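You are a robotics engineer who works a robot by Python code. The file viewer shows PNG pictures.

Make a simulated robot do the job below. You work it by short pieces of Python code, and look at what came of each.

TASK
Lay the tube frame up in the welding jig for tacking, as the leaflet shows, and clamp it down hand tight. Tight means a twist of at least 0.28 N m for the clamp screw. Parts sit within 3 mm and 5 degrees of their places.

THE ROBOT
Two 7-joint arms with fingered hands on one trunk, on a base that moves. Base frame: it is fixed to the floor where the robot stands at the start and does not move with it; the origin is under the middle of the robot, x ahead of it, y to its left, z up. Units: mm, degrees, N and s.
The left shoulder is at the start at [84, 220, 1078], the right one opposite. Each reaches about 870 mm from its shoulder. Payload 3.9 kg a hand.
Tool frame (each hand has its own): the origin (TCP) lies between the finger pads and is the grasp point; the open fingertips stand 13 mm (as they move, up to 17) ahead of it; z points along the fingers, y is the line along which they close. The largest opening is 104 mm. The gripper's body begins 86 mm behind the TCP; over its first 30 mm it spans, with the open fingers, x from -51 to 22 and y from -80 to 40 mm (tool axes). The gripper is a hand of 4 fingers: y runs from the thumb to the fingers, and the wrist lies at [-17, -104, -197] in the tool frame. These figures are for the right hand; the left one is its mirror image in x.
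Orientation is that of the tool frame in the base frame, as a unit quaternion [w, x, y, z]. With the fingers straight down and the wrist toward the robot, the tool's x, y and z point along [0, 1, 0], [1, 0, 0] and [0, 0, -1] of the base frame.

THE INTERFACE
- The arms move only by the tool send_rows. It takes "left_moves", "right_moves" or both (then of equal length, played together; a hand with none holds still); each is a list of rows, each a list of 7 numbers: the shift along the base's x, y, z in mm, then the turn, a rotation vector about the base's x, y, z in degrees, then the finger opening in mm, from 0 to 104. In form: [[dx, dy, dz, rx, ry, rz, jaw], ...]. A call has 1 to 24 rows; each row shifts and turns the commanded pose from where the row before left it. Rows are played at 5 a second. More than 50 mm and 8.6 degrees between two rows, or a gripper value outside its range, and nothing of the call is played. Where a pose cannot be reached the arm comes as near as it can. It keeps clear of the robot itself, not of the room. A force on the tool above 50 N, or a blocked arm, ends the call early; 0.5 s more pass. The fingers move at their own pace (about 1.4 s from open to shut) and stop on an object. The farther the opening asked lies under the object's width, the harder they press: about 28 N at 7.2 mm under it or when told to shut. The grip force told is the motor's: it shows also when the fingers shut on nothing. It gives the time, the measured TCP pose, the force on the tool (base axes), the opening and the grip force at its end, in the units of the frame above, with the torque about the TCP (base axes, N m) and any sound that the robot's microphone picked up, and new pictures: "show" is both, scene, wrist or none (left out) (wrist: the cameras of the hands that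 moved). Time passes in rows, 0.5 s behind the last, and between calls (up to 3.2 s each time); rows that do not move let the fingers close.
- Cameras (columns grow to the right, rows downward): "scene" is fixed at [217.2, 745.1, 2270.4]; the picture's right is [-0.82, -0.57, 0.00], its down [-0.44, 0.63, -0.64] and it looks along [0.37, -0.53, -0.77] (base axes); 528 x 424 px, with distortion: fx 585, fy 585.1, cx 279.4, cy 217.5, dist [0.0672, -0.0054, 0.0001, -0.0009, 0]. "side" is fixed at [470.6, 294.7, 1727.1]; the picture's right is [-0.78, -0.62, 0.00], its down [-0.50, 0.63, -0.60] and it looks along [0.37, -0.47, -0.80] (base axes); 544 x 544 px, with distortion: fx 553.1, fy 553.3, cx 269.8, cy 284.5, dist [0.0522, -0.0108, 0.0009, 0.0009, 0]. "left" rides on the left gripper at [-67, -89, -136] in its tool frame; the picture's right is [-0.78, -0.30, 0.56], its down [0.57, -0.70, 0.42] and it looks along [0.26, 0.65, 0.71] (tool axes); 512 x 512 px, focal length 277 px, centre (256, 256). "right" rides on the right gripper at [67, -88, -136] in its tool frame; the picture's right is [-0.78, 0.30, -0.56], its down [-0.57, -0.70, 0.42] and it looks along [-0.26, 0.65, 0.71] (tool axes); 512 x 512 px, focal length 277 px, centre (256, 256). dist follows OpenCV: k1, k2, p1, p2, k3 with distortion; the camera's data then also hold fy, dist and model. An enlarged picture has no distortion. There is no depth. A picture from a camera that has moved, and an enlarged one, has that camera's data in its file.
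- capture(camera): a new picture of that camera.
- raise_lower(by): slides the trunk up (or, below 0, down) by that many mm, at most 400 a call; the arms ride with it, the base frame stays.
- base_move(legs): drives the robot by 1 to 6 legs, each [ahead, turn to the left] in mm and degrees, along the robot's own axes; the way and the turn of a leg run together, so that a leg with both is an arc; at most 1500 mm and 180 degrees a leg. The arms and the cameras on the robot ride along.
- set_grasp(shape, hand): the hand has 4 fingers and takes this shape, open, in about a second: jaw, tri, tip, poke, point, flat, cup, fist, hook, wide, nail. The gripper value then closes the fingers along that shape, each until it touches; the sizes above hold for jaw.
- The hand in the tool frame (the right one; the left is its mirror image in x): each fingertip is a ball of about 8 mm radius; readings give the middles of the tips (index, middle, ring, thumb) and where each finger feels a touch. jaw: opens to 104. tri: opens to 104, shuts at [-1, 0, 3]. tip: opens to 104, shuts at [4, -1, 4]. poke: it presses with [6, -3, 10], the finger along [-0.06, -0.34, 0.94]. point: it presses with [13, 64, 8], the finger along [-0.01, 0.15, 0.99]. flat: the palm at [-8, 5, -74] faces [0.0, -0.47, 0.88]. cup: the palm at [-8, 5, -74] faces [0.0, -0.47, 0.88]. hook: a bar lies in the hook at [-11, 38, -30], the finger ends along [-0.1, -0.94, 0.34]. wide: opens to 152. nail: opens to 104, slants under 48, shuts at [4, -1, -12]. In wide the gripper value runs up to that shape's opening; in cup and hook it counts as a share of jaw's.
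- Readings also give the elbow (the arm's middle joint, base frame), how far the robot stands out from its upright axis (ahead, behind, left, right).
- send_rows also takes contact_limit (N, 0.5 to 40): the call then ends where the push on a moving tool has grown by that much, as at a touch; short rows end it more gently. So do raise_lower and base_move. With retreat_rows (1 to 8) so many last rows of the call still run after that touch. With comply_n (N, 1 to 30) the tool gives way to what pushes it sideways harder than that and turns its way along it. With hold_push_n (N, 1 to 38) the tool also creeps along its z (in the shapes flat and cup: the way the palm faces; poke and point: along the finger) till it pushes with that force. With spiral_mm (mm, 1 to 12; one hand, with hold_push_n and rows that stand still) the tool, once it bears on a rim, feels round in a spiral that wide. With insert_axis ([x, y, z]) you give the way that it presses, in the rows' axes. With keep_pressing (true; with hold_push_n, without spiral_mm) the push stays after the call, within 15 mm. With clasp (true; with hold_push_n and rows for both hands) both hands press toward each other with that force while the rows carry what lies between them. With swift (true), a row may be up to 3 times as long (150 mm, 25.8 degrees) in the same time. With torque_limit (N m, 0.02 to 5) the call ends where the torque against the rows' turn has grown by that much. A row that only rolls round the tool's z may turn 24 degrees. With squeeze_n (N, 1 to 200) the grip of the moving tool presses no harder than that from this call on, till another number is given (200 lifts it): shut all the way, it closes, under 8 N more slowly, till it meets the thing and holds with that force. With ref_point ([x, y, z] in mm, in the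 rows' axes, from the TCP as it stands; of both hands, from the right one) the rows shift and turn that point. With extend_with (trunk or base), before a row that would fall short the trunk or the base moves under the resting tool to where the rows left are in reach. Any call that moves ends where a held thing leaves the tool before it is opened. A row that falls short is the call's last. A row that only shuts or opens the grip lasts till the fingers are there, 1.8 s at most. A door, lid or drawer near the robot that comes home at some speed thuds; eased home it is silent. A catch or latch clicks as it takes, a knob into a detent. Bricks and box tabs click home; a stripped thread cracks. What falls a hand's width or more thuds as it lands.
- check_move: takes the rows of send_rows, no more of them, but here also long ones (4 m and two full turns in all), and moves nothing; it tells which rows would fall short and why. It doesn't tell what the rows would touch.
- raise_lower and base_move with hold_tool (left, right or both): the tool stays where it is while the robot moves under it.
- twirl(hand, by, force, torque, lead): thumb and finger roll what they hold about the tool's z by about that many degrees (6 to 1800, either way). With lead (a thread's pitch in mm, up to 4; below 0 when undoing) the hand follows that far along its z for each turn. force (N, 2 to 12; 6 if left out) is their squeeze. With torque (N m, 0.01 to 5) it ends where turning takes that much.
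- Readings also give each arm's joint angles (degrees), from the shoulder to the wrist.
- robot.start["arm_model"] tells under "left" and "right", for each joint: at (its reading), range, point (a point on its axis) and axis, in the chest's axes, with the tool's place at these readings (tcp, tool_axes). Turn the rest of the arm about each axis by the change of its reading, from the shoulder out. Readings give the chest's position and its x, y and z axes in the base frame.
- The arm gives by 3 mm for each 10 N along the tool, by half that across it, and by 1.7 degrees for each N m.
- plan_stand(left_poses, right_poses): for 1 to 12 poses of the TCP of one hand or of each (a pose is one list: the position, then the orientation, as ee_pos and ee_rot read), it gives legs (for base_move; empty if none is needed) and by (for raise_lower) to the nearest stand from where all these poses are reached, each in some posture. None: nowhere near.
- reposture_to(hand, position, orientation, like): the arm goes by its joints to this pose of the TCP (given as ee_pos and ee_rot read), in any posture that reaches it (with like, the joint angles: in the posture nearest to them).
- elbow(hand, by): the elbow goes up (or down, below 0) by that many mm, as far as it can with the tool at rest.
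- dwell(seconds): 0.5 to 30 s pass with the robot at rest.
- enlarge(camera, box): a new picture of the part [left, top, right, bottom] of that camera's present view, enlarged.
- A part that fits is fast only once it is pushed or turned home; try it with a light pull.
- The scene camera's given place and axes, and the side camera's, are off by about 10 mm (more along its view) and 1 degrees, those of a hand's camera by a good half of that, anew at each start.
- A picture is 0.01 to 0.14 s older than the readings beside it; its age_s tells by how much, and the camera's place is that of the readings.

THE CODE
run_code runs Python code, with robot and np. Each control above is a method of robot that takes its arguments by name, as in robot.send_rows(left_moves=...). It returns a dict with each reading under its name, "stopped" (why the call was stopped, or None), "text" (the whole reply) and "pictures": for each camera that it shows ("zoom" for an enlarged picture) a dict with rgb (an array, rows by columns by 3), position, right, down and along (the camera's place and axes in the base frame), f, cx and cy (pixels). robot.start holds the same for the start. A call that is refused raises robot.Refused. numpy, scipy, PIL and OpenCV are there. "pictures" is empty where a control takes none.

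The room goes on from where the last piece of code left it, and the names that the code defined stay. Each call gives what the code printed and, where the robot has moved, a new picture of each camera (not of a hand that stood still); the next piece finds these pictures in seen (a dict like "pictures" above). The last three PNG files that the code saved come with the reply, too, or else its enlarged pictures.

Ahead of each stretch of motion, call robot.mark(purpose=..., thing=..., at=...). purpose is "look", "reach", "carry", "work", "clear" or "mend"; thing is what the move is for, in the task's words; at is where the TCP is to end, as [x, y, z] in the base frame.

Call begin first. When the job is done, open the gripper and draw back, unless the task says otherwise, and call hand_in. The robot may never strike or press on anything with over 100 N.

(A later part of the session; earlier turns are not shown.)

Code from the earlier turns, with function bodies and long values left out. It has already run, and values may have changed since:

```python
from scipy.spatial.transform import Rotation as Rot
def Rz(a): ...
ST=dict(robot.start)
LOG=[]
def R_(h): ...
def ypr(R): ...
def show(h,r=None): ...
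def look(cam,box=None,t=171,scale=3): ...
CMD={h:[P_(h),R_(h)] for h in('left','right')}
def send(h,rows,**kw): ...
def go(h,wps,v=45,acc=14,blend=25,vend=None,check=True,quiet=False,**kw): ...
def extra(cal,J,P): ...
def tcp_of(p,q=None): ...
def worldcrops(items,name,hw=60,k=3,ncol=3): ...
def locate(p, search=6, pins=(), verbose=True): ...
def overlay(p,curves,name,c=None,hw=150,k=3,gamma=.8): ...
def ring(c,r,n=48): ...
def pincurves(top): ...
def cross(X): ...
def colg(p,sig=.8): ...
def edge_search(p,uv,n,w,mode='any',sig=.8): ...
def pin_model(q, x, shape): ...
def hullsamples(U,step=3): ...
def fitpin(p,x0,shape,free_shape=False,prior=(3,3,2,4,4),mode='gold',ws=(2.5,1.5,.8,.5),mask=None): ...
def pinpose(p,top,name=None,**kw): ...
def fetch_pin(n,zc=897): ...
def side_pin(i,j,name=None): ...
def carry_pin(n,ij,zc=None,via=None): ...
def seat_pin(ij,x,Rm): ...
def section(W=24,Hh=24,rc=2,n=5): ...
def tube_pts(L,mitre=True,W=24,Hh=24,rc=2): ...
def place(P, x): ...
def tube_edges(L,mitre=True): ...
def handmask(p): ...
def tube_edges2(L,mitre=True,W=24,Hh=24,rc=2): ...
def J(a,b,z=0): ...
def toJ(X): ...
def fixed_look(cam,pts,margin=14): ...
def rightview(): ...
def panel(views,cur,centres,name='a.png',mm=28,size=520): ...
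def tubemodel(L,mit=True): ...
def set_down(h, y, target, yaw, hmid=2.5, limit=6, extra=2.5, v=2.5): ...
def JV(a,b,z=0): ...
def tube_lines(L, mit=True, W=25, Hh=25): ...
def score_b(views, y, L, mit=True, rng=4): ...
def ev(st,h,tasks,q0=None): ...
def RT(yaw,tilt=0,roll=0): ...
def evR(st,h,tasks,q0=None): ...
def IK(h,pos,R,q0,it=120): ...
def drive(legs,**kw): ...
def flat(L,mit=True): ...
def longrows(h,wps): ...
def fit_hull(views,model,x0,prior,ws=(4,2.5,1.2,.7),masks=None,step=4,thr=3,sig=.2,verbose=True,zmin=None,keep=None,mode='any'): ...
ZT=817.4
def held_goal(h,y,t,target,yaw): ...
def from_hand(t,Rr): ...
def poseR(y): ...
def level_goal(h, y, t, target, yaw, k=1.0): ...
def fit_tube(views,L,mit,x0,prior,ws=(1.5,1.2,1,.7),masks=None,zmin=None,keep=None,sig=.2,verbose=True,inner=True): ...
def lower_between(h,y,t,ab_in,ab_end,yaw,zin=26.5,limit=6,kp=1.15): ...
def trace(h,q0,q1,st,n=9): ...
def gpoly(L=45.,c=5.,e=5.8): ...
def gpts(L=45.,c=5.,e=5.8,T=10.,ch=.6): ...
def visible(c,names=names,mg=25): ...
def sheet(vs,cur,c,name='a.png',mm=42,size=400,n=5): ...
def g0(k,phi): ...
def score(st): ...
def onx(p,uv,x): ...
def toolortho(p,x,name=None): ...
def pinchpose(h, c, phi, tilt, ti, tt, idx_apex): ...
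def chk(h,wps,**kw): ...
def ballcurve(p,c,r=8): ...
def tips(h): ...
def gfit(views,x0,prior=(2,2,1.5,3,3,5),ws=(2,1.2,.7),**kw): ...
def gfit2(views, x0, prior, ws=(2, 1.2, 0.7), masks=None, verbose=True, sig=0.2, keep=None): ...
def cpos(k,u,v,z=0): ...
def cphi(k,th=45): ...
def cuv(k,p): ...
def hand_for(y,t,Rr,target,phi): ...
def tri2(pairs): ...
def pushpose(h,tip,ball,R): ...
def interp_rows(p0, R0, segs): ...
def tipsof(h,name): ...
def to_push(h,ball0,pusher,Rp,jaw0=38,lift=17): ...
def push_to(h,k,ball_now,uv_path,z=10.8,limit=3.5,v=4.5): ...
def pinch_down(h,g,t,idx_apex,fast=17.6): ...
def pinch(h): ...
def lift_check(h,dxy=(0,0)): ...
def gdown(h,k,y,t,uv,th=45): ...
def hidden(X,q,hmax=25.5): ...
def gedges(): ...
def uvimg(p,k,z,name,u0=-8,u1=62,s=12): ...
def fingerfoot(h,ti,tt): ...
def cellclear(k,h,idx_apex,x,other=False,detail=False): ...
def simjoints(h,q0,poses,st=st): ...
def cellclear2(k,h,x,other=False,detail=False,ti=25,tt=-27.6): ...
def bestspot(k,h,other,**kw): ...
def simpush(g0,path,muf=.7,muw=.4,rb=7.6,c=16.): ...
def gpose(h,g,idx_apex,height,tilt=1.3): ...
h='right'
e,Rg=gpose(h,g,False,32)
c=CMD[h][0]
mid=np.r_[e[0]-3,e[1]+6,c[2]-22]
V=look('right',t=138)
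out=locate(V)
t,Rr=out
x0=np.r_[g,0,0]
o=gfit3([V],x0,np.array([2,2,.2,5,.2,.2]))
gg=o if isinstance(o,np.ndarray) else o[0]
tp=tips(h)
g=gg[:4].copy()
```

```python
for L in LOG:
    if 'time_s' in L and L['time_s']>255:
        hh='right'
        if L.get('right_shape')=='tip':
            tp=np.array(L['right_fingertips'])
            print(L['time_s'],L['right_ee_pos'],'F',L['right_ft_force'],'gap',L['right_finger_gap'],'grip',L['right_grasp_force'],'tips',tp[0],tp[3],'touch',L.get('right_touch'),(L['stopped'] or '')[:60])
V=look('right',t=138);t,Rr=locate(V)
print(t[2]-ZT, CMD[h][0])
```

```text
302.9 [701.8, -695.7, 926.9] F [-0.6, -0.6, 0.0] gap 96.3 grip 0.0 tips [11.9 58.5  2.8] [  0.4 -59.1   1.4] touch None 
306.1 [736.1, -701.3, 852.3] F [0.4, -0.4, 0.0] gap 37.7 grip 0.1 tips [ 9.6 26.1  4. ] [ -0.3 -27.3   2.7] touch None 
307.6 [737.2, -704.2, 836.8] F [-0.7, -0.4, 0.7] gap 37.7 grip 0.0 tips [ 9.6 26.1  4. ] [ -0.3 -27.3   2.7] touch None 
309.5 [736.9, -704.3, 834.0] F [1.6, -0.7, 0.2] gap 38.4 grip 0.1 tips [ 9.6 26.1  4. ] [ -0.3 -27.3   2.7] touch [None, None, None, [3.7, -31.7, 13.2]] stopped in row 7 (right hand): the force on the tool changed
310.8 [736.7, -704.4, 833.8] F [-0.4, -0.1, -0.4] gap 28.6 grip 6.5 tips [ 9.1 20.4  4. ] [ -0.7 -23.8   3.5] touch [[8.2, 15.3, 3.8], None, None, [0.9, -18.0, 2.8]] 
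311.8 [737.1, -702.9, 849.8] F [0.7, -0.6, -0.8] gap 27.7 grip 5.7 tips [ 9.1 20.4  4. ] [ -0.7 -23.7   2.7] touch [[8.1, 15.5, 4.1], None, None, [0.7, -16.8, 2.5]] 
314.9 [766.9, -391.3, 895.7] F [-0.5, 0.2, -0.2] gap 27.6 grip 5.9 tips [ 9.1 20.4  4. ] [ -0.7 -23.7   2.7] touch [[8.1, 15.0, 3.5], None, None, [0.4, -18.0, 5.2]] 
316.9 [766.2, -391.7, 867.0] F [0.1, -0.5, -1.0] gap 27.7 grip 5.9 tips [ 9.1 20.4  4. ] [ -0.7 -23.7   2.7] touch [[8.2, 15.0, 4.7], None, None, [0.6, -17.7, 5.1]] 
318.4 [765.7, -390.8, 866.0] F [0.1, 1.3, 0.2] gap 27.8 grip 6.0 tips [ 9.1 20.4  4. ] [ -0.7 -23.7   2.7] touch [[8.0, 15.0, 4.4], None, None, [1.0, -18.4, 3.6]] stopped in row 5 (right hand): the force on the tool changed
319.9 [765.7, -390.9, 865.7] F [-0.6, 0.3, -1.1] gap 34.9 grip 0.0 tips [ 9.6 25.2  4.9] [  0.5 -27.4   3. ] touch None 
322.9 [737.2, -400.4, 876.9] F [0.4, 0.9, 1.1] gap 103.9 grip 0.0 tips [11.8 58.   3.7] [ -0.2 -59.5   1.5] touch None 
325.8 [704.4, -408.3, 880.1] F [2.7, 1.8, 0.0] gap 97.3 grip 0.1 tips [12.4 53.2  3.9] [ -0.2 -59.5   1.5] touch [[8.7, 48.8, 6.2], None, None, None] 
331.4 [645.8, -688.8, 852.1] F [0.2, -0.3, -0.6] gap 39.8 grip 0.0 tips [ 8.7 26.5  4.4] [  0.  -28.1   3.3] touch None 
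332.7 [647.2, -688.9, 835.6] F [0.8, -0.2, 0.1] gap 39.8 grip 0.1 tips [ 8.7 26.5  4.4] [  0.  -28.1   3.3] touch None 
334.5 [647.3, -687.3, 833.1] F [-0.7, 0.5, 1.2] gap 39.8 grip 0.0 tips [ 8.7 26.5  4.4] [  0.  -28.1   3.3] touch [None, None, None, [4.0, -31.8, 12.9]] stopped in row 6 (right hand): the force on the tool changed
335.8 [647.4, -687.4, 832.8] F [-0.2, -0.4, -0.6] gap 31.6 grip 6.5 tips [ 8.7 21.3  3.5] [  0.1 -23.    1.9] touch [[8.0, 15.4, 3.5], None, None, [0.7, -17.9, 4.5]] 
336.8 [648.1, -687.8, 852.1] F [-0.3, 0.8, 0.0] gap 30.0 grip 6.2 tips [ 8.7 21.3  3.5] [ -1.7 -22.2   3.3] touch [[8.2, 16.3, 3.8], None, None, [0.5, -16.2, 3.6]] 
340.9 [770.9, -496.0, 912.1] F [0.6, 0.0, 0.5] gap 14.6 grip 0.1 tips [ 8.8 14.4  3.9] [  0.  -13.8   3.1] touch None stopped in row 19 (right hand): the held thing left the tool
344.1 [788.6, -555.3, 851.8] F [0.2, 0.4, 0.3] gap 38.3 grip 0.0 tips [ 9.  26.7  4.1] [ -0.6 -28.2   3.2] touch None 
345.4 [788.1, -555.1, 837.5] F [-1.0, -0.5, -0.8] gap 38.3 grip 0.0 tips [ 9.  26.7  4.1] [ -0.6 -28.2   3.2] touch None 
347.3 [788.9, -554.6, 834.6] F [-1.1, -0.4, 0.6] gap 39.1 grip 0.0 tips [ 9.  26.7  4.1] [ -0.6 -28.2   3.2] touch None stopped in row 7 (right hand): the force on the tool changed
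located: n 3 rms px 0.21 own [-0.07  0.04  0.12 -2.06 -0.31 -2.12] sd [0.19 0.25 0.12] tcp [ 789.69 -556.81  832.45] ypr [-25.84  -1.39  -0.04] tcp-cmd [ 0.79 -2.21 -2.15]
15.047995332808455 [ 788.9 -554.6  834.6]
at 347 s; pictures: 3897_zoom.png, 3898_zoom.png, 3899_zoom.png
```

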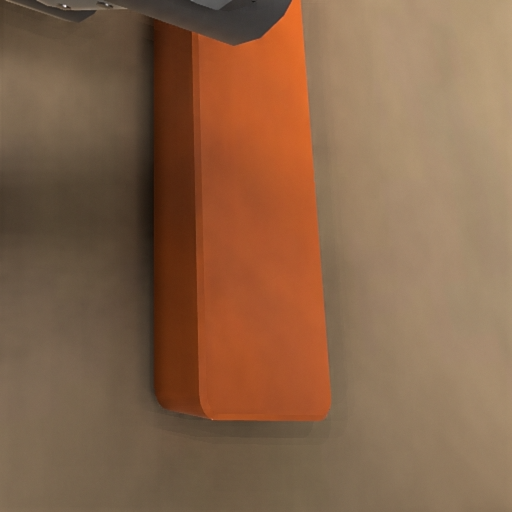

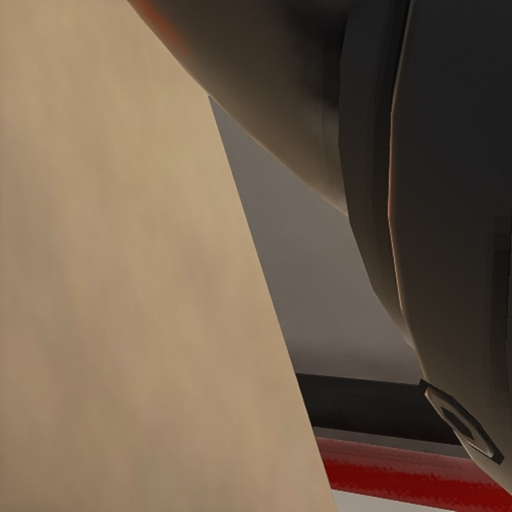

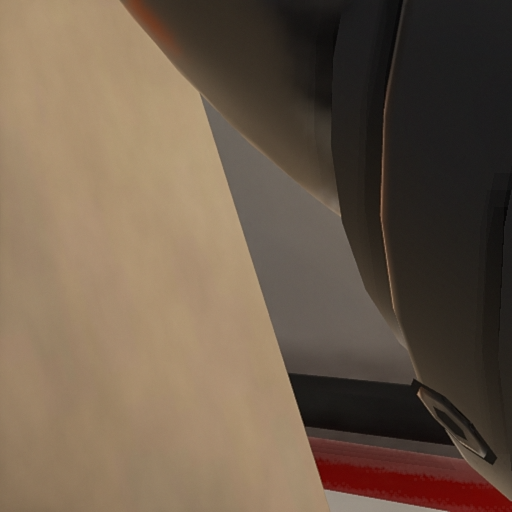

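```python
r=send(h,[[0,0,-.5,0,0,0,39]]*4,contact_limit=3);show(h,r)
```

```text
t=348.3 right pos [ 788.7 -554.3  834.4] ypr [-25.74  -1.4    0.07] F [-1.2, -0.2, 2.5] T [0.06, 0.08, 0.0] gap 39.2 grip 0.1 stop None
    right_fingertips: [[9.0, 26.7, 4.1], [-10.8, -2.6, -45.5], [-30.0, -6.8, -54.5], [-0.6, -28.2, 3.2]]
    right_touch: [-, -, -, [3.3, -32.1, 12.8]]
    right_joint angles: [3.7, 60.2, -34.2, 127.5, 11.5, -77.0, 77.7]
    right joints allow a turn about the tool's z of: [50.0, -250.0]
at 348 s; pictures: scene, side
```

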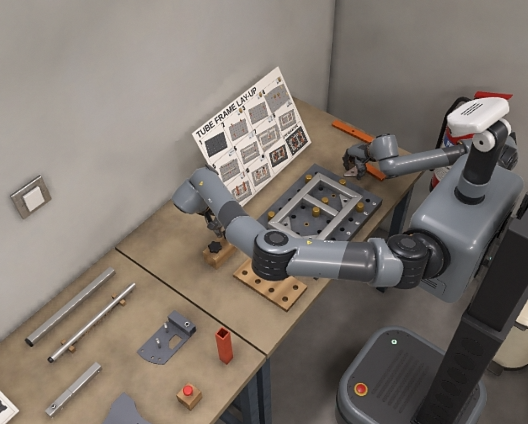

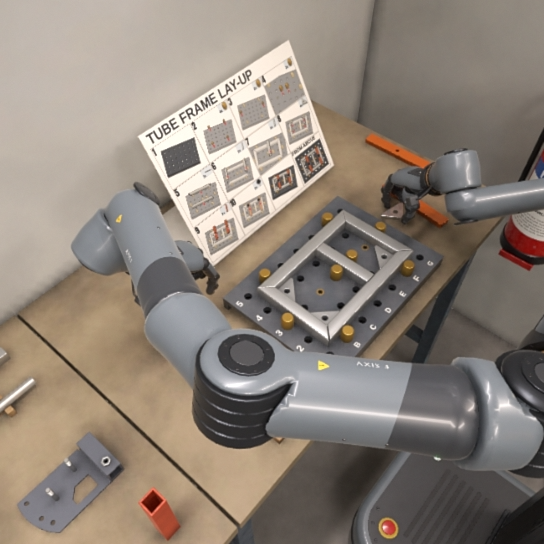

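```python
ST.pop('right_touch',None)
r=pinch(h)
V=look('right',t=138);t,Rr=locate(V)
gg=gfit3([V],np.r_[g,0,0],np.array([2,2,.2,5,.2,.2]));tp=tips(h)
print('height',t[2]-ZT,'tip centres over bench',(t+Rr@tp[0])[2]-ZT,(t+Rr@tp[3])[2]-ZT)
panel([V],[place(gedges(),gg[:4]),ballcurve(V,t+Rr@tp[0]),ballcurve(V,t+Rr@tp[3])],[gg[:3]+[0,0,12]],mm=45,size=900)
```

```text
t=349.6 right pos [ 788.8 -555.7  833.2] ypr [-25.58  -1.08  -0.  ] F [0.0, 0.8, 4.1] T [0.11, 0.11, 0.01] gap 30.8 grip 6.2 stop None
    right_mean force: [-0.78, 0.66, 3.63]
    right_fingertips: [[7.5, 19.1, 3.7], [-10.6, -2.9, -50.3], [-30.8, -6.8, -57.6], [-0.3, -25.2, 3.0]]
    right_touch: [[6.9, 14.2, 4.0], -, -, [2.4, -24.4, 6.7]]
    right_joint angles: [3.7, 60.2, -34.2, 127.4, 11.7, -77.0, 77.6]
    right joints allow a turn about the tool's z of: [50.0, -250.0]
contact below tip centre [np.float64(0.3), np.float64(3.7)]
located: n 3 rms px 0.21 own [-0.08  0.04  0.13 -1.94 -1.55 -1.53] sd [0.19 0.25 0.12] tcp [ 789.59 -556.18  831.68] ypr [-25.81  -1.27   0.21] tcp-cmd [ 0.69 -1.58 -0.92]
gusset [ 789.54 -551.88  817.44  164.64   -0.     -0.01] J [114.25 395.38 -31.95] phi-jig 167.9 sd [0.14 0.17 0.19 0.43 0.2  0.2 ] inl [(99, 102)]
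height 14.27810495982942 tip centres over bench 11.030207078429612 10.71802153794647
at 350 s; pictures: scene, right, side, a.png
```

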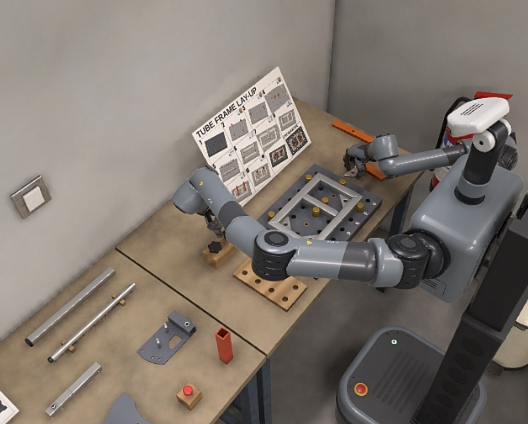

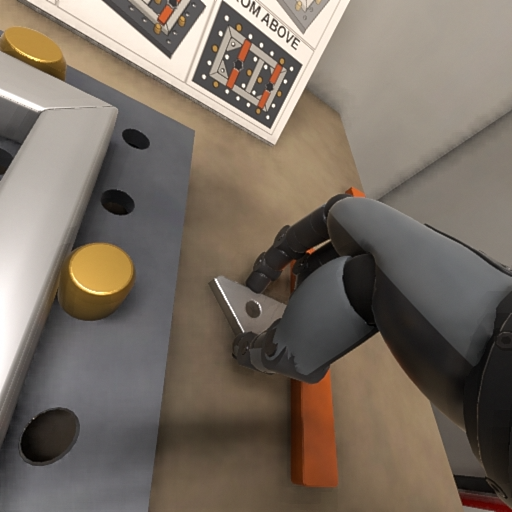

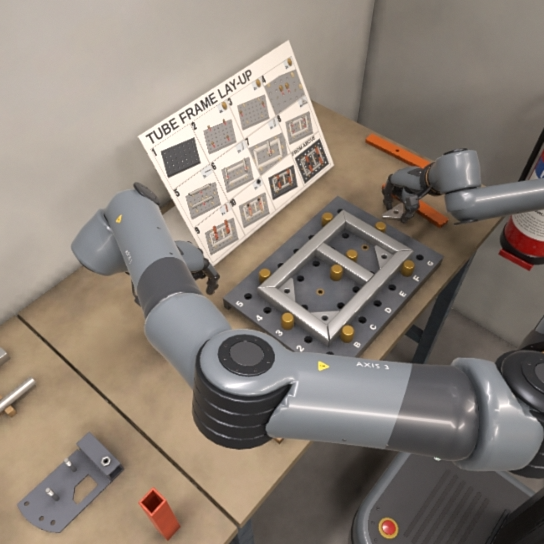

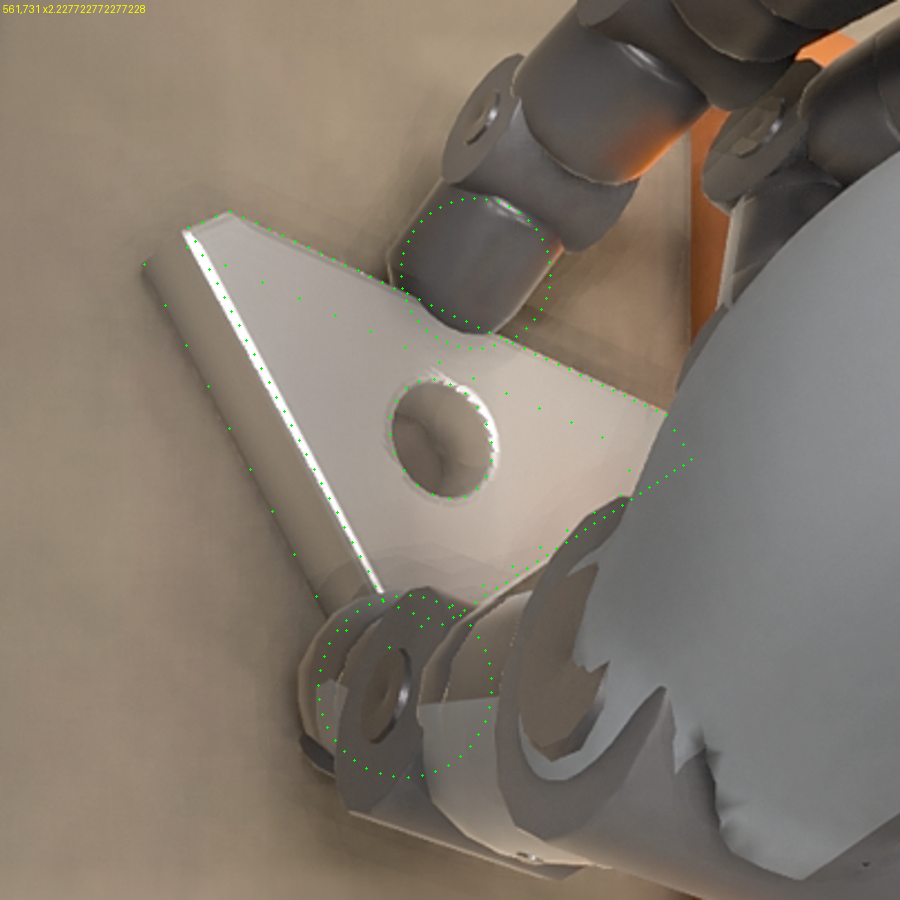

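```python
y=gg[:4].copy()
phiT=cphi('FR',22);dphi=(phiT-y[3])%360;print(phiT,dphi)
n=22
fr=np.r_[.35,.7,np.ones(n-4),.7,.35];fr=fr/fr.sum();print(dphi*fr.max())
cum=np.cumsum(fr)
rows=[[0,0,2.2,0,0,0,0],[0,0,2.4,0,0,0,0]]
pp=t+[0,0,4.6]
for i in range(n):
    e_,R_2=hand_for(y,t,Rr,y[:3]+[0,4*cum[i],4.6],y[3]+dphi*cum[i])
    rows.append([float(v) for v in (*(e_-pp),0,0,dphi*fr[i],0)]);pp=e_
c_=robot.check_move(right_moves=rows);print(c_['text'][:600])
print(np.round(rows,2))
```

```text
-25.290001622975804 170.06522535151984
8.46095648515024
every row is in reach
right fingertips at the last pose, as now bent (base frame): [[769.0, -539.0, 833.0], [798.0, -537.0, 887.0], [813.0, -524.0, 895.0], [809.0, -558.0, 833.0]]
[[ 0.    0.    2.2   0.    0.    0.    0.  ]
 [ 0.    0.    2.4   0.    0.    0.    0.  ]
 [ 0.22  0.08  0.    0.    0.    2.96  0.  ]
 [ 0.44  0.19  0.    0.    0.    5.92  0.  ]
 [ 0.62  0.35  0.    0.    0.    8.46  0.  ]
 [ 0.59  0.44  0.    0.    0.    8.46  0.  ]
 [ 0.54  0.52  0.    0.    0.    8.46  0.  ]
 [ 0.49  0.6   0.    0.    0.    8.46  0.  ]
 [ 0.43  0.67  0.    0.    0.    8.46  0.  ]
 [ 0.35  0.73  0.    0.    0.    8.46  0.  ]
 [ 0.27  0.77  0.    0.    0.    8.46  0.  ]
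 [ 0.18  0.81  0.    0.    0.    8.46  0.  ]
 [ 0.09  0.83  0.    0.    0.    8.46  0.  ]
 [-0.    0.83  0.    0.    0.    8.46  0.  ]
 [-0.09  0.83  0.    0.    0.    8.46  0.  ]
 [-0.18  0.81  0.    0.    0.    8.46  0.  ]
 [-0.27  0.77  0.    0.    0.    8.46  0.  ]
 [-0.35  0.73  0.    0.    0.    8.46  0.  ]
 [-0.43  0.67  0.    0.    0.    8.46  0.  ]
 [-0.49  0.6   0.    0.    0.    8.46  0.  ]
 [-0.54  0.52  0.    0.    0.    8.46  0.  ]
 [-0.59  0.44  0.    0.    0.    8.46  0.  ]
 [-0.43  0.25  0.    0.    0.    5.92  0.  ]
 [-0.22  0.11  0.    0.    0.    2.96  0.  ]]
at 350 s; pictures: scene, side
```

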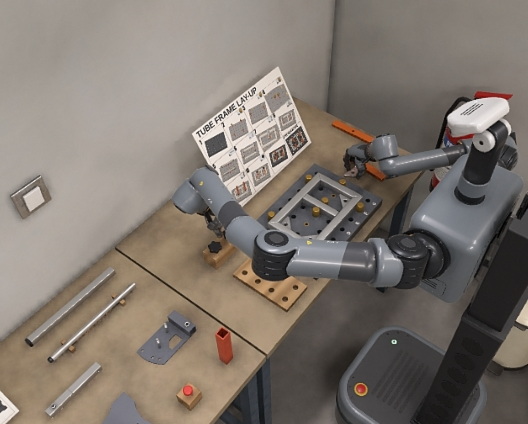

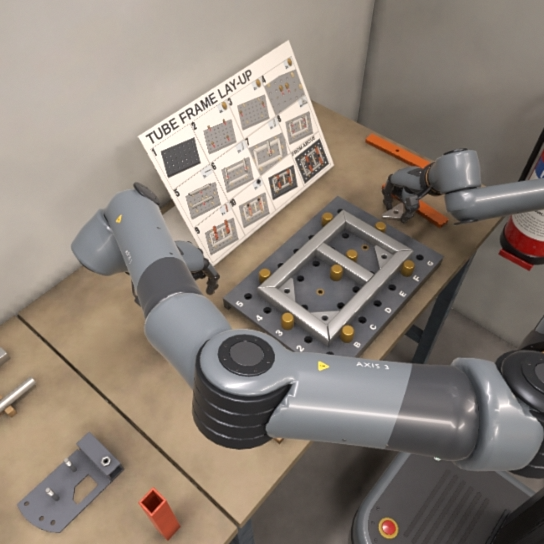

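```python
rows[0][2]=2.6;rows[1][2]=3.0
robot.mark(purpose='carry',thing='gusset',at=[float(v) for v in cpos('FR',44,29,14)])
ST.pop('right_touch',None)
CMD[h]=[t.copy(),Rr.copy()]
r=send(h,rows);show(h,r)
```

```text
t=354.8 right pos [ 789.3 -542.9  837.9] ypr [144.26  -1.49   0.14] F [0.3, -0.3, -0.9] T [-0.01, 0.01, 0.03] gap 26.1 grip 6.2 stop None
    right_fingertips: [[9.3, 20.1, 3.6], [-11.5, -2.0, -57.2], [-30.4, -3.5, -63.8], [-0.4, -23.3, 3.2]]
    right_touch: [[7.0, 15.6, 5.4], -, -, [0.5, -17.8, 5.1]]
    right_joint angles: [45.0, 56.8, -46.9, 87.0, 106.1, -103.3, -110.9]
    right joints allow a turn about the tool's z of: [250.0, -80.0]
at 355 s; pictures: scene, right, side
```

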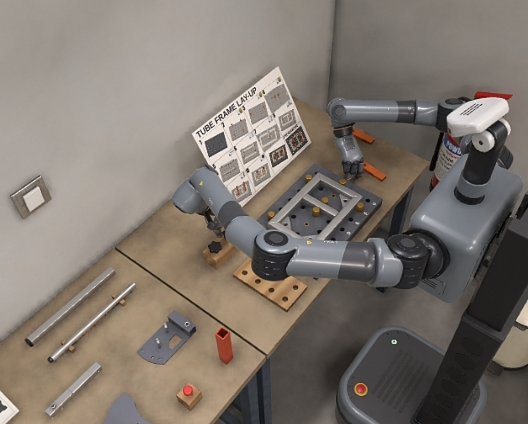

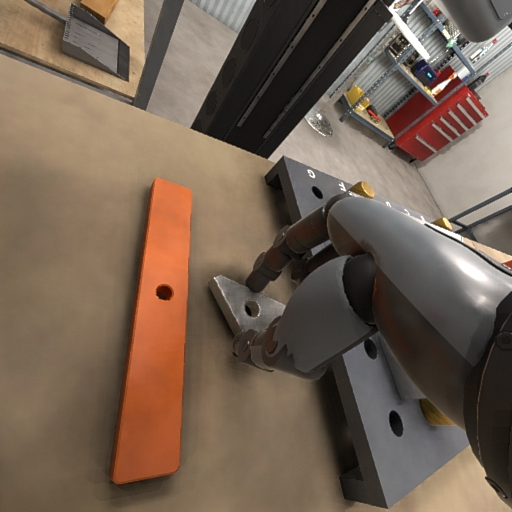

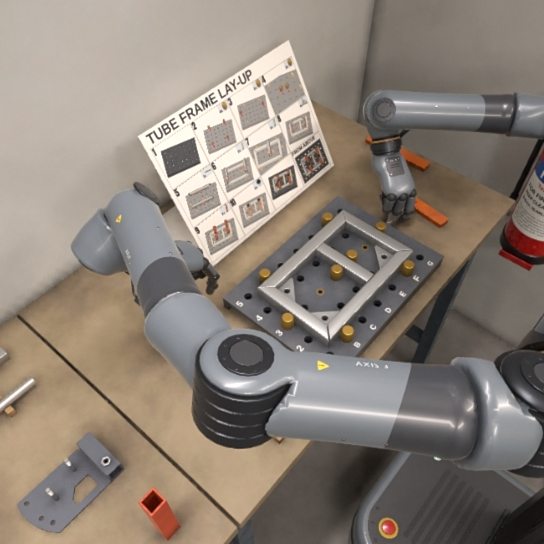

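```python
t_old,Rr_old=t.copy(),Rr.copy()
tube_t=Rr.T@(y[:3]-t);tube_R=Rr.T@Rz(y[3])
V=look('right',t=138);RB1=V
try:
    t,Rr=locate(V)
except Exception as ex: print('locate failed',ex)
x0=from_hand(t,Rr);print(x0)
gg=gfit3([V],x0,np.array([2,2,2,5,4,4]));tp=tips(h)
print('in hand',Rr.T@(gg[:3]-t),'before',tube_t)
panel([V],[place(gedges(),gg),ballcurve(V,t+Rr@tp[0]),ballcurve(V,t+Rr@tp[3])],[gg[:3]+[0,0,12]],mm=45,size=900)
```

```text
located: n 3 rms px 0.08 own [-0.06 -0.02 -0.02 -1.36  3.14 -2.75] sd [0.34 0.4  0.2 ] tcp [ 791.24 -543.42  836.06] ypr [144.28  -1.51   0.04] tcp-cmd [ 1.02  0.22 -1.22]
[ 790.53266651 -547.59194779  821.80074032  -25.27186153    0.20157901    0.20749755]
gusset [ 789.94 -549.24  823.16  -23.11    3.6    -0.43] J [114.5  392.72 -26.23] phi-jig -19.8 sd [0.41 0.68 0.84 1.43 1.69 1.6 ] inl [(98, 101)]
in hand [ 5.48004542 -2.68090247 12.833282  ] before [ 3.79035286 -2.23773139 14.20635254]
at 355 s; pictures: a.png
```

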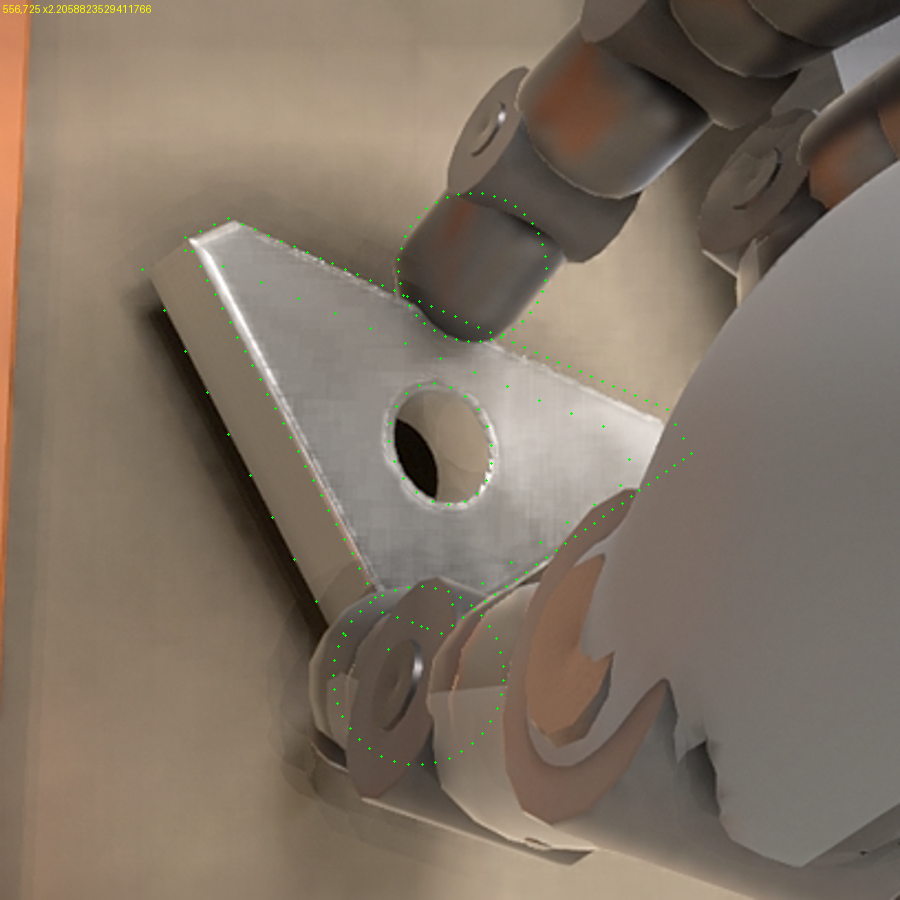

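```python
for L in LOG:
    for hh in ('left','right'):
        if L.get(hh+'_shape')=='tip' and L.get(hh+'_touch') and 215<L['time_s']:
            tp=np.array(L[hh+'_fingertips']);tc=L[hh+'_touch']
            q=L[hh+'_ee_rot'];R=Rot.from_quat([q[1],q[2],q[3],q[0]]).as_matrix()
            print(L['time_s'],hh[0],'z',L[hh+'_ee_pos'][2],'tilt',-ypr(R)[1].round(1),'Fz',L[hh+'_ft_force'][2],'gap',L[hh+'_finger_gap'],'grip',L[hh+'_grasp_force'],'I',tp[0],tc[0],'T',tp[3],tc[3])
```

```text
223.6 l z 834.7 tilt -1.6 Fz -0.1 gap 39.7 grip 0.0 I [-8.9 28.   4.8] [-14.8, 29.2, 13.1] T [ -0.1 -29.4   3.1] None
224.1 l z 834.7 tilt -1.6 Fz 1.0 gap 40.2 grip 0.0 I [-9.7 27.8  4.7] [-14.3, 28.6, 13.5] T [  0.1 -29.9   2.9] None
225.2 l z 834.2 tilt -1.7 Fz 0.1 gap 32.2 grip 7.8 I [-8.8 21.7  4.4] [-7.6, 16.2, 3.7] T [ -0.3 -22.5   1.9] [-0.6, -15.8, 4.3]
226.3 l z 854.5 tilt -1.6 Fz -1.3 gap 23.6 grip 8.1 I [-7.5 15.8  2.8] [-6.8, 11.3, 5.2] T [  0.3 -17.8   1.8] [-2.5, -20.1, 11.9]
228.0 l z 841.4 tilt -1.7 Fz -0.2 gap 20.4 grip 7.9 I [-7.5 15.8  2.8] [-6.9, 11.1, 5.1] T [  0.9 -17.4   2.7] [-1.3, -19.4, 12.0]
231.7 l z 833.3 tilt 1.2 Fz 12.1 gap 43.8 grip 0.1 I [-9.1 27.2  3.7] None T [  0.5 -30.4   3.2] [-3.8, -34.8, 12.9]
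234.1 l z 833.2 tilt 0.4 Fz 13.1 gap 36.9 grip 0.1 I [-8.8 24.5  4.2] [-14.3, 25.0, 13.4] T [  0.8 -28.5   3.1] [-2.5, -32.9, 13.4]
235.9 l z 836.2 tilt 0.5 Fz 2.7 gap 27.7 grip 5.3 I [-8.6 19.7  4.1] [-8.5, 14.9, 7.5] T [  0.5 -23.6   3.4] [-0.5, -16.6, 6.7]
240.4 l z 831.9 tilt 0.4 Fz 9.7 gap 38.4 grip 0.0 I [-9.  25.6  4.4] [-13.2, 27.3, 13.1] T [ -0.2 -28.4   2.8] [-3.3, -33.0, 12.3]
241.3 l z 834.1 tilt 0.7 Fz 10.8 gap 28.7 grip 0.1 I [-8.9 20.7  5.3] [-12.6, 22.9, 13.3] T [  0.6 -27.8   3.4] [-2.8, -32.5, 12.4]
242.6 l z 833.6 tilt 1.0 Fz 0.1 gap 24.8 grip 6.1 I [-7.7 18.7  4.7] [-7.3, 13.0, 5.5] T [  0.7 -26.4   2.5] [-0.5, -19.5, 2.5]
243.6 l z 852.3 tilt 1.0 Fz -0.8 gap 26.2 grip 6.2 I [-7.7 18.7  4.7] [-7.5, 13.5, 4.6] T [  0.7 -26.4   2.5] [0.8, -19.5, 2.4]
249.1 l z 895.8 tilt 0.9 Fz -0.9 gap 25.6 grip 5.4 I [-8.2 17.9  4.4] [-7.0, 12.9, 5.0] T [  0.1 -26.9   3.1] [-1.0, -19.7, 3.8]
251.4 l z 865.8 tilt 1.0 Fz 1.5 gap 25.2 grip 6.0 I [-8.2 17.9  4.4] [-6.8, 12.4, 4.6] T [  1.1 -25.7   2.8] [-1.1, -20.2, 3.7]
252.6 l z 866.0 tilt 0.9 Fz 1.2 gap 25.1 grip 5.9 I [-8.2 17.9  4.4] [-6.1, 12.6, 4.3] T [ -0.2 -25.9   2.4] [-1.1, -21.0, 4.0]
254.0 l z 865.6 tilt 1.0 Fz 0.5 gap 35.9 grip 0.0 I [-8.7 25.8  5.8] None T [  0.1 -29.5   2.5] [-3.6, -32.3, 13.2]
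260.1 l z 877.2 tilt 14.9 Fz 0.1 gap 95.9 grip 0.0 I [-11.8  58.5   3.7] None T [  0.4 -60.3   0.5] [-0.7, -51.7, 1.8]
273.5 l z 834.0 tilt 0.7 Fz -0.1 gap 38.4 grip 0.1 I [-8.6 26.4  3.5] None T [  0.3 -28.4   2.5] [-4.2, -32.0, 12.5]
274.8 l z 833.9 tilt 0.7 Fz -0.2 gap 30.1 grip 5.6 I [-8.5 21.2  3.4] [-8.0, 14.7, 4.3] T [  1.  -24.    2.6] [-0.7, -19.5, 4.3]
275.9 l z 852.2 tilt 0.7 Fz -0.5 gap 27.9 grip 6.9 I [-8.5 21.2  3.4] [-8.7, 15.4, 3.7] T [ -0.3 -23.9   2.3] [-0.7, -17.4, 2.7]
279.2 l z 895.5 tilt 0.9 Fz -1.2 gap 28.1 grip 6.2 I [-8.5 21.2  3.4] [-8.0, 15.5, 3.9] T [ -0.3 -23.9   2.3] [-1.1, -16.7, 3.8]
280.8 l z 867.1 tilt 0.8 Fz -1.5 gap 28.1 grip 5.8 I [-8.5 21.2  3.4] [-7.6, 15.1, 4.3] T [ -0.3 -23.9   2.3] [-1.3, -16.7, 3.7]
282.2 l z 866.7 tilt 0.9 Fz -0.5 gap 28.1 grip 5.7 I [-8.5 21.2  3.4] [-7.8, 14.9, 4.2] T [ -0.3 -23.9   2.3] [-1.4, -17.1, 3.8]
297.3 l z 877.3 tilt -14.1 Fz 0.6 gap 98.5 grip 0.2 I [-12.6  57.2   2.9] [-11.4, 50.5, 4.0] T [ -0.4 -61.    0.9] None
298.4 l z 878.5 tilt -14.1 Fz -0.7 gap 97.0 grip 0.0 I [-11.7  57.    2.9] [-11.6, 51.2, 3.9] T [ -0.4 -61.    0.9] None
309.5 r z 834.0 tilt 0.7 Fz 0.2 gap 38.4 grip 0.1 I [ 9.6 26.1  4. ] None T [ -0.3 -27.3   2.7] [3.7, -31.7, 13.2]
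310.8 r z 833.8 tilt 0.7 Fz -0.4 gap 28.6 grip 6.5 I [ 9.1 20.4  4. ] [8.2, 15.3, 3.8] T [ -0.7 -23.8   3.5] [0.9, -18.0, 2.8]
311.8 r z 849.8 tilt 0.7 Fz -0.8 gap 27.7 grip 5.7 I [ 9.1 20.4  4. ] [8.1, 15.5, 4.1] T [ -0.7 -23.7   2.7] [0.7, -16.8, 2.5]
314.9 r z 895.7 tilt 1.0 Fz -0.2 gap 27.6 grip 5.9 I [ 9.1 20.4  4. ] [8.1, 15.0, 3.5] T [ -0.7 -23.7   2.7] [0.4, -18.0, 5.2]
316.9 r z 867.0 tilt 1.0 Fz -1.0 gap 27.7 grip 5.9 I [ 9.1 20.4  4. ] [8.2, 15.0, 4.7] T [ -0.7 -23.7   2.7] [0.6, -17.7, 5.1]
318.4 r z 866.0 tilt 1.0 Fz 0.2 gap 27.8 grip 6.0 I [ 9.1 20.4  4. ] [8.0, 15.0, 4.4] T [ -0.7 -23.7   2.7] [1.0, -18.4, 3.6]
325.8 r z 880.1 tilt -14.2 Fz 0.0 gap 97.3 grip 0.1 I [12.4 53.2  3.9] [8.7, 48.8, 6.2] T [ -0.2 -59.5   1.5] None
334.5 r z 833.1 tilt 0.8 Fz 1.2 gap 39.8 grip 0.0 I [ 8.7 26.5  4.4] None T [  0.  -28.1   3.3] [4.0, -31.8, 12.9]
335.8 r z 832.8 tilt 0.8 Fz -0.6 gap 31.6 grip 6.5 I [ 8.7 21.3  3.5] [8.0, 15.4, 3.5] T [  0.1 -23.    1.9] [0.7, -17.9, 4.5]
336.8 r z 852.1 tilt 0.7 Fz 0.0 gap 30.0 grip 6.2 I [ 8.7 21.3  3.5] [8.2, 16.3, 3.8] T [ -1.7 -22.2   3.3] [0.5, -16.2, 3.6]
348.3 r z 834.4 tilt 1.4 Fz 2.5 gap 39.2 grip 0.1 I [ 9.  26.7  4.1] None T [ -0.6 -28.2   3.2] [3.3, -32.1, 12.8]
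349.6 r z 833.2 tilt 1.1 Fz 4.1 gap 30.8 grip 6.2 I [ 7.5 19.1  3.7] [6.9, 14.2, 4.0] T [ -0.3 -25.2   3. ] [2.4, -24.4, 6.7]
354.8 r z 837.9 tilt 1.5 Fz -0.9 gap 26.1 grip 6.2 I [ 9.3 20.1  3.6] [7.0, 15.6, 5.4] T [ -0.4 -23.3   3.2] [0.5, -17.8, 5.1]
at 355 s; pictures: none, as the robot has not moved
```

```python
robot.mark(purpose='mend',thing='gusset creeping in the pinch',at=[float(t[0]),float(t[1]),ZT+14])
CMD[h]=[t.copy(),Rr.copy()]
Rn=RT(ypr(Rr)[0],0.55);rv=np.degrees(Rot.from_matrix(Rn@Rr.T).as_rotvec());print(rv)
ST.pop('right_touch',None)
r=send(h,[[0,0,-1.4,*map(float,rv/2),0],[0,0,-1.0,*map(float,rv/2),0],[0,0,-.4,0,0,0,36],[0,0,-.4,0,0,0,36],[0,0,-.4,0,0,0,36]]);show(h,r)
r=send(h,[[0,0,-.5,0,0,0,36]]*5,contact_limit=3.5);show(h,r)
V=look('right',t=138);t,Rr=locate(V);print('height',t[2]-ZT)
gg=gfit3([V],np.r_[y[0]+1,y[1]+4,ZT,-25.3,0,0],np.array([2,2,.2,5,.2,.2]));tp=tips(h)
panel([V],[place(gedges(),gg),ballcurve(V,t+Rr@tp[0]),ballcurve(V,t+Rr@tp[3])],[gg[:3]+[0,0,12]],mm=45,size=900)
```

```text
[-0.52892718 -0.80049105 -0.00068285]
t=356.9 right pos [ 789.6 -544.   835. ] ypr [144.41  -0.46  -0.11] F [-0.4, 0.2, -1.4] T [-0.01, 0.0, -0.01] gap 32.8 grip 0.0 stop None
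    right_fingertips: [[10.0, 25.1, 4.8], [-11.1, -3.3, -47.0], [-29.4, -7.1, -54.2], [0.3, -27.5, 2.2]]
    right_joint angles: [44.5, 57.0, -47.0, 88.0, 105.1, -102.3, -110.9]
    right joints allow a turn about the tool's z of: [250.0, -80.0]
t=358.2 right pos [ 789.9 -544.1  834.5] ypr [144.36  -0.36  -0.06] F [0.1, 0.1, 0.6] T [0.01, -0.01, 0.05] gap 36.8 grip 0.0 stop stopped in row 4 (right hand): the force on the tool changed by as much as was asked; the commanded pose now lies on the row's line, as far along as the tool got
    right_fingertips: [[8.9, 25.9, 3.8], [-11.1, -3.3, -47.0], [-29.4, -7.1, -54.2], [0.3, -27.5, 2.2]]
    right_touch: [-, -, -, [3.6, -31.3, 13.5]]
    right_joint angles: [44.5, 57.0, -47.1, 87.9, 105.1, -102.3, -110.9]
    right joints allow a turn about the tool's z of: [250.0, -80.0]
    stopped in row 4 (right hand): the force on the tool changed by as much as was asked; the commanded pose now lies on the row's line, as far along as the tool got
located: n 3 rms px 0.07 own [-0.07 -0.02 -0.04 -0.48  3.24 -2.63] sd [0.33 0.4  0.2 ] tcp [ 791.21 -543.25  832.11] ypr [144.42  -0.43  -0.11] tcp-cmd [ 1.31  0.85 -2.39]
height 14.71034680766195
gusset [ 788.98 -547.99  817.47  -25.05    0.05    0.05] J [113.48 391.52 -31.92] phi-jig -21.8 sd [0.16 0.18 0.2  0.47 0.2  0.2 ] inl [(84, 99)]
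at 358 s; pictures: scene, right, side, a.png
```

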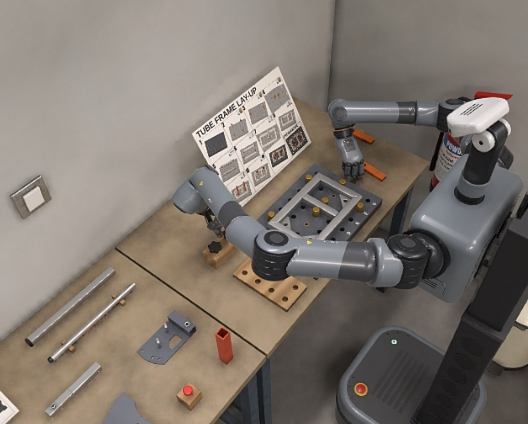

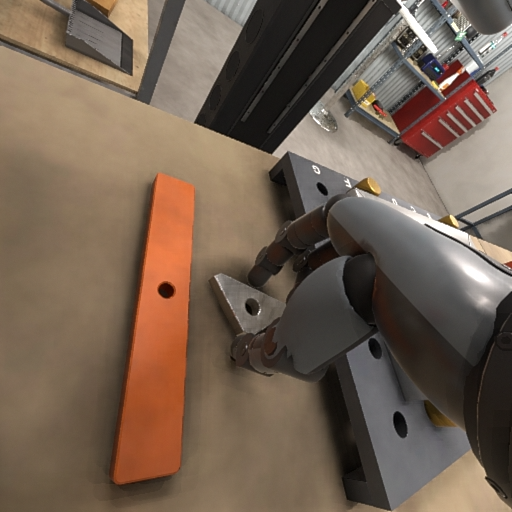

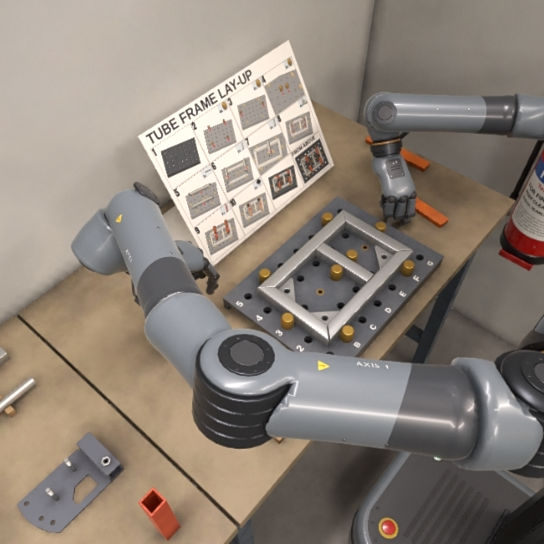

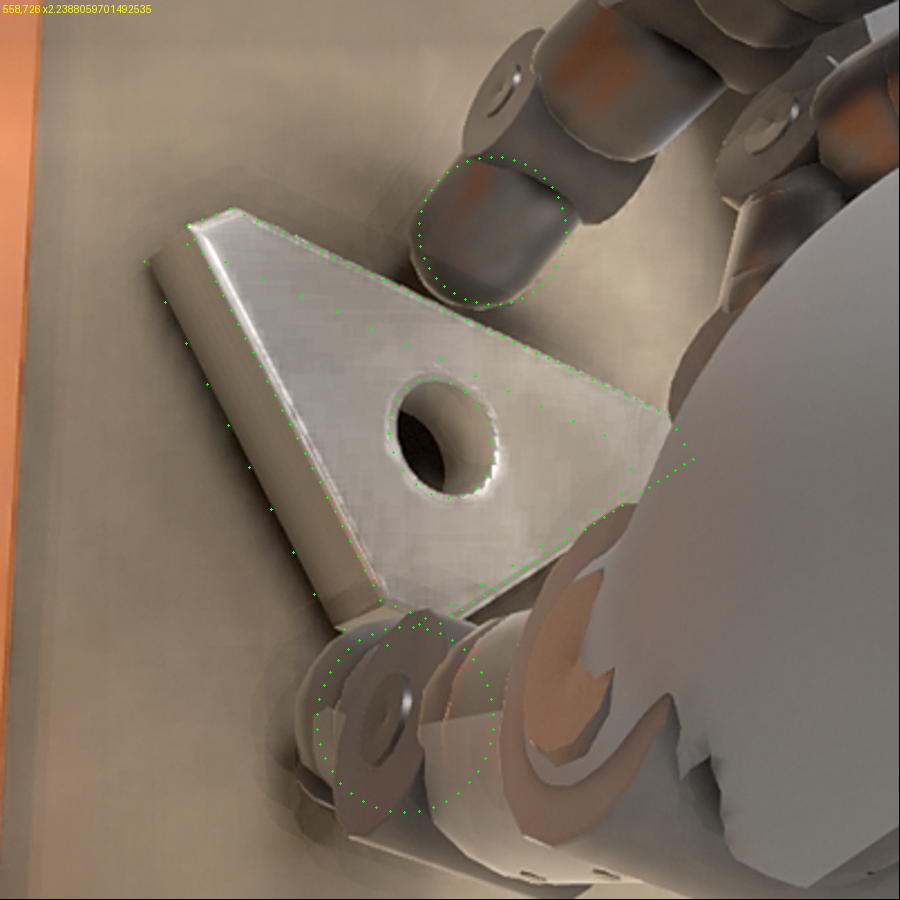

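```python
g=gg[:4].copy()
e,Rg=gpose(h,g,False,14.2,tilt=.45);print(e,t,ypr(Rg),'off in tool',Rr.T@(e-t))
ST.pop('right_touch',None)
d=np.clip(e-t,-.6,.6)
r=send(h,[[float(d[0]),float(d[1]),-.6,0,0,0,33]]);
r=pinch(h)
V=look('right',t=138);t,Rr=locate(V)
gg=gfit3([V],np.r_[g,0,0],np.array([2,2,.2,5,.2,.2]));tp=tips(h)
print('height',t[2]-ZT,'tip centres over bench',(t+Rr@tp[0])[2]-ZT,(t+Rr@tp[3])[2]-ZT)
panel([V],[place(gedges(),gg[:4]),ballcurve(V,t+Rr@tp[0]),ballcurve(V,t+Rr@tp[3])],[gg[:3]+[0,0,12]],mm=45,size=900)
```

```text
[ 790.76052706 -543.8444595   831.67343233] [ 791.20755784 -543.24561254  832.11034681] [144.32714821  -0.45         0.        ] off in tool [0.74794721 0.01185208 0.43564086]
t=359.9 right pos [ 789.  -544.4  834.3] ypr [144.36  -0.26  -0.  ] F [-0.5, -0.3, 2.4] T [-0.03, 0.0, -0.01] gap 26.6 grip 5.4 stop None
    right_mean force: [0.1, -0.13, 2.84]
    right_fingertips: [[8.7, 22.3, 5.3], [-10.7, -2.6, -47.4], [-30.3, -6.2, -54.7], [-0.1, -23.1, 3.1]]
    right_touch: [[8.1, 18.5, 7.9], -, -, [2.1, -19.2, 5.7]]
    right_joint angles: [44.4, 57.1, -47.0, 88.0, 105.0, -102.2, -111.0]
    right joints allow a turn about the tool's z of: [250.0, -80.0]
contact below tip centre [np.float64(2.6), np.float64(2.6)]
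located: n 3 rms px 0.07 own [-0.06 -0.03 -0.03 -1.18  3.93 -2.14] sd [0.33 0.39 0.2 ] tcp [ 791.06 -544.2   832.  ] ypr [144.38  -0.35  -0.13] tcp-cmd [ 1.6  0.5 -1.9]
gusset [ 788.62 -547.61  817.54  -24.23    0.04    0.05] J [113.09 391.17 -31.85] phi-jig -20.9 sd [0.16 0.18 0.2  0.46 0.2  0.2 ] inl [(86, 97)]
height 14.59577202443188 tip centres over bench 9.411650053184985 11.355188384372923
at 360 s; pictures: scene, right, side, a.png
```

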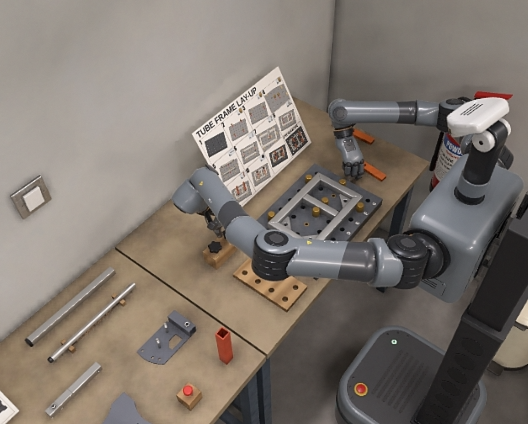

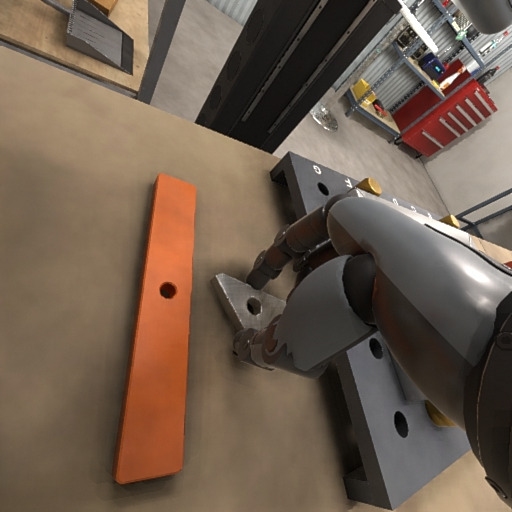

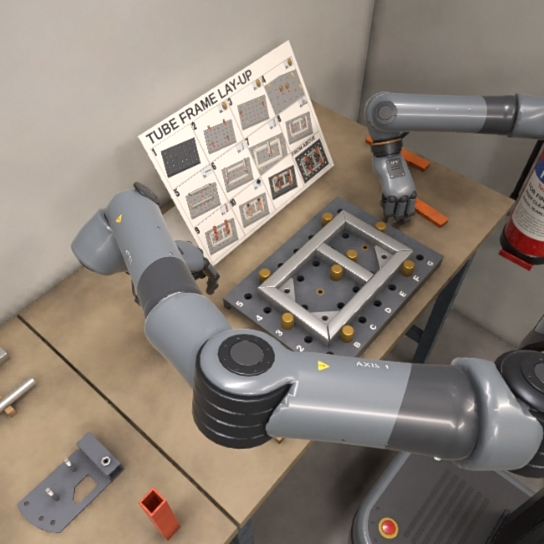

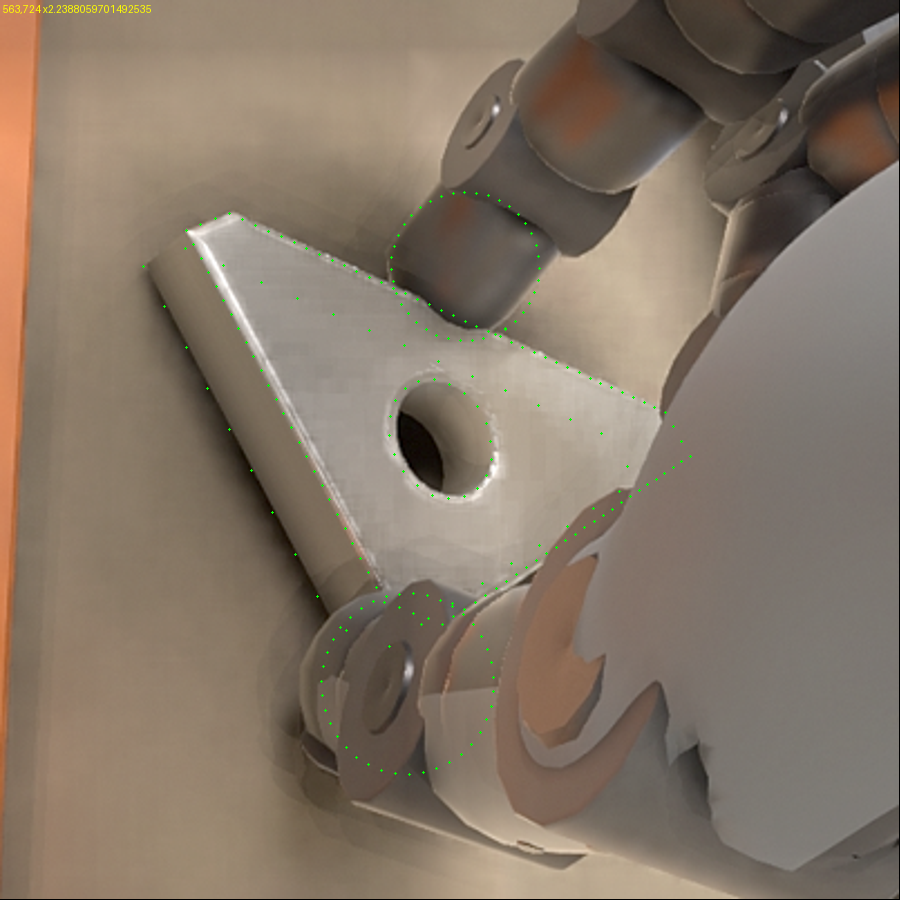

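```python
y=gg[:4].copy();tube_t=Rr.T@(y[:3]-t);tube_R=Rr.T@Rz(y[3])
xb=bestspot('FR',h,True)
eH,RH=hand_for(y,t,Rr,cpos('FR',xb[0],xb[1],31),cphi('FR',xb[2]))
print(eH,ypr(RH))
CMD[h]=[t.copy(),Rr.copy()]
chk(h,[(t+[0,0,60],Rr),(eH,RH),(eH-[0,0,32],RH)])
```

```text
FR [44.6 29.4 21.3] clear [41.5  0.8  0.8 20.   0.8 19.8 56.1 28.2  4.1 10.9  0.7  7.4]
[ 805.23395375 -386.49414945  894.84243588] [143.98695312  -0.34943772  -0.13328538]
every row is in reach
right fingertips at the last pose, as now bent (base frame): [[779.0, -381.0, 859.0], [811.0, -379.0, 911.0], [826.0, -366.0, 919.0], [821.0, -400.0, 861.0]]
at 360 s; pictures: scene, side
```

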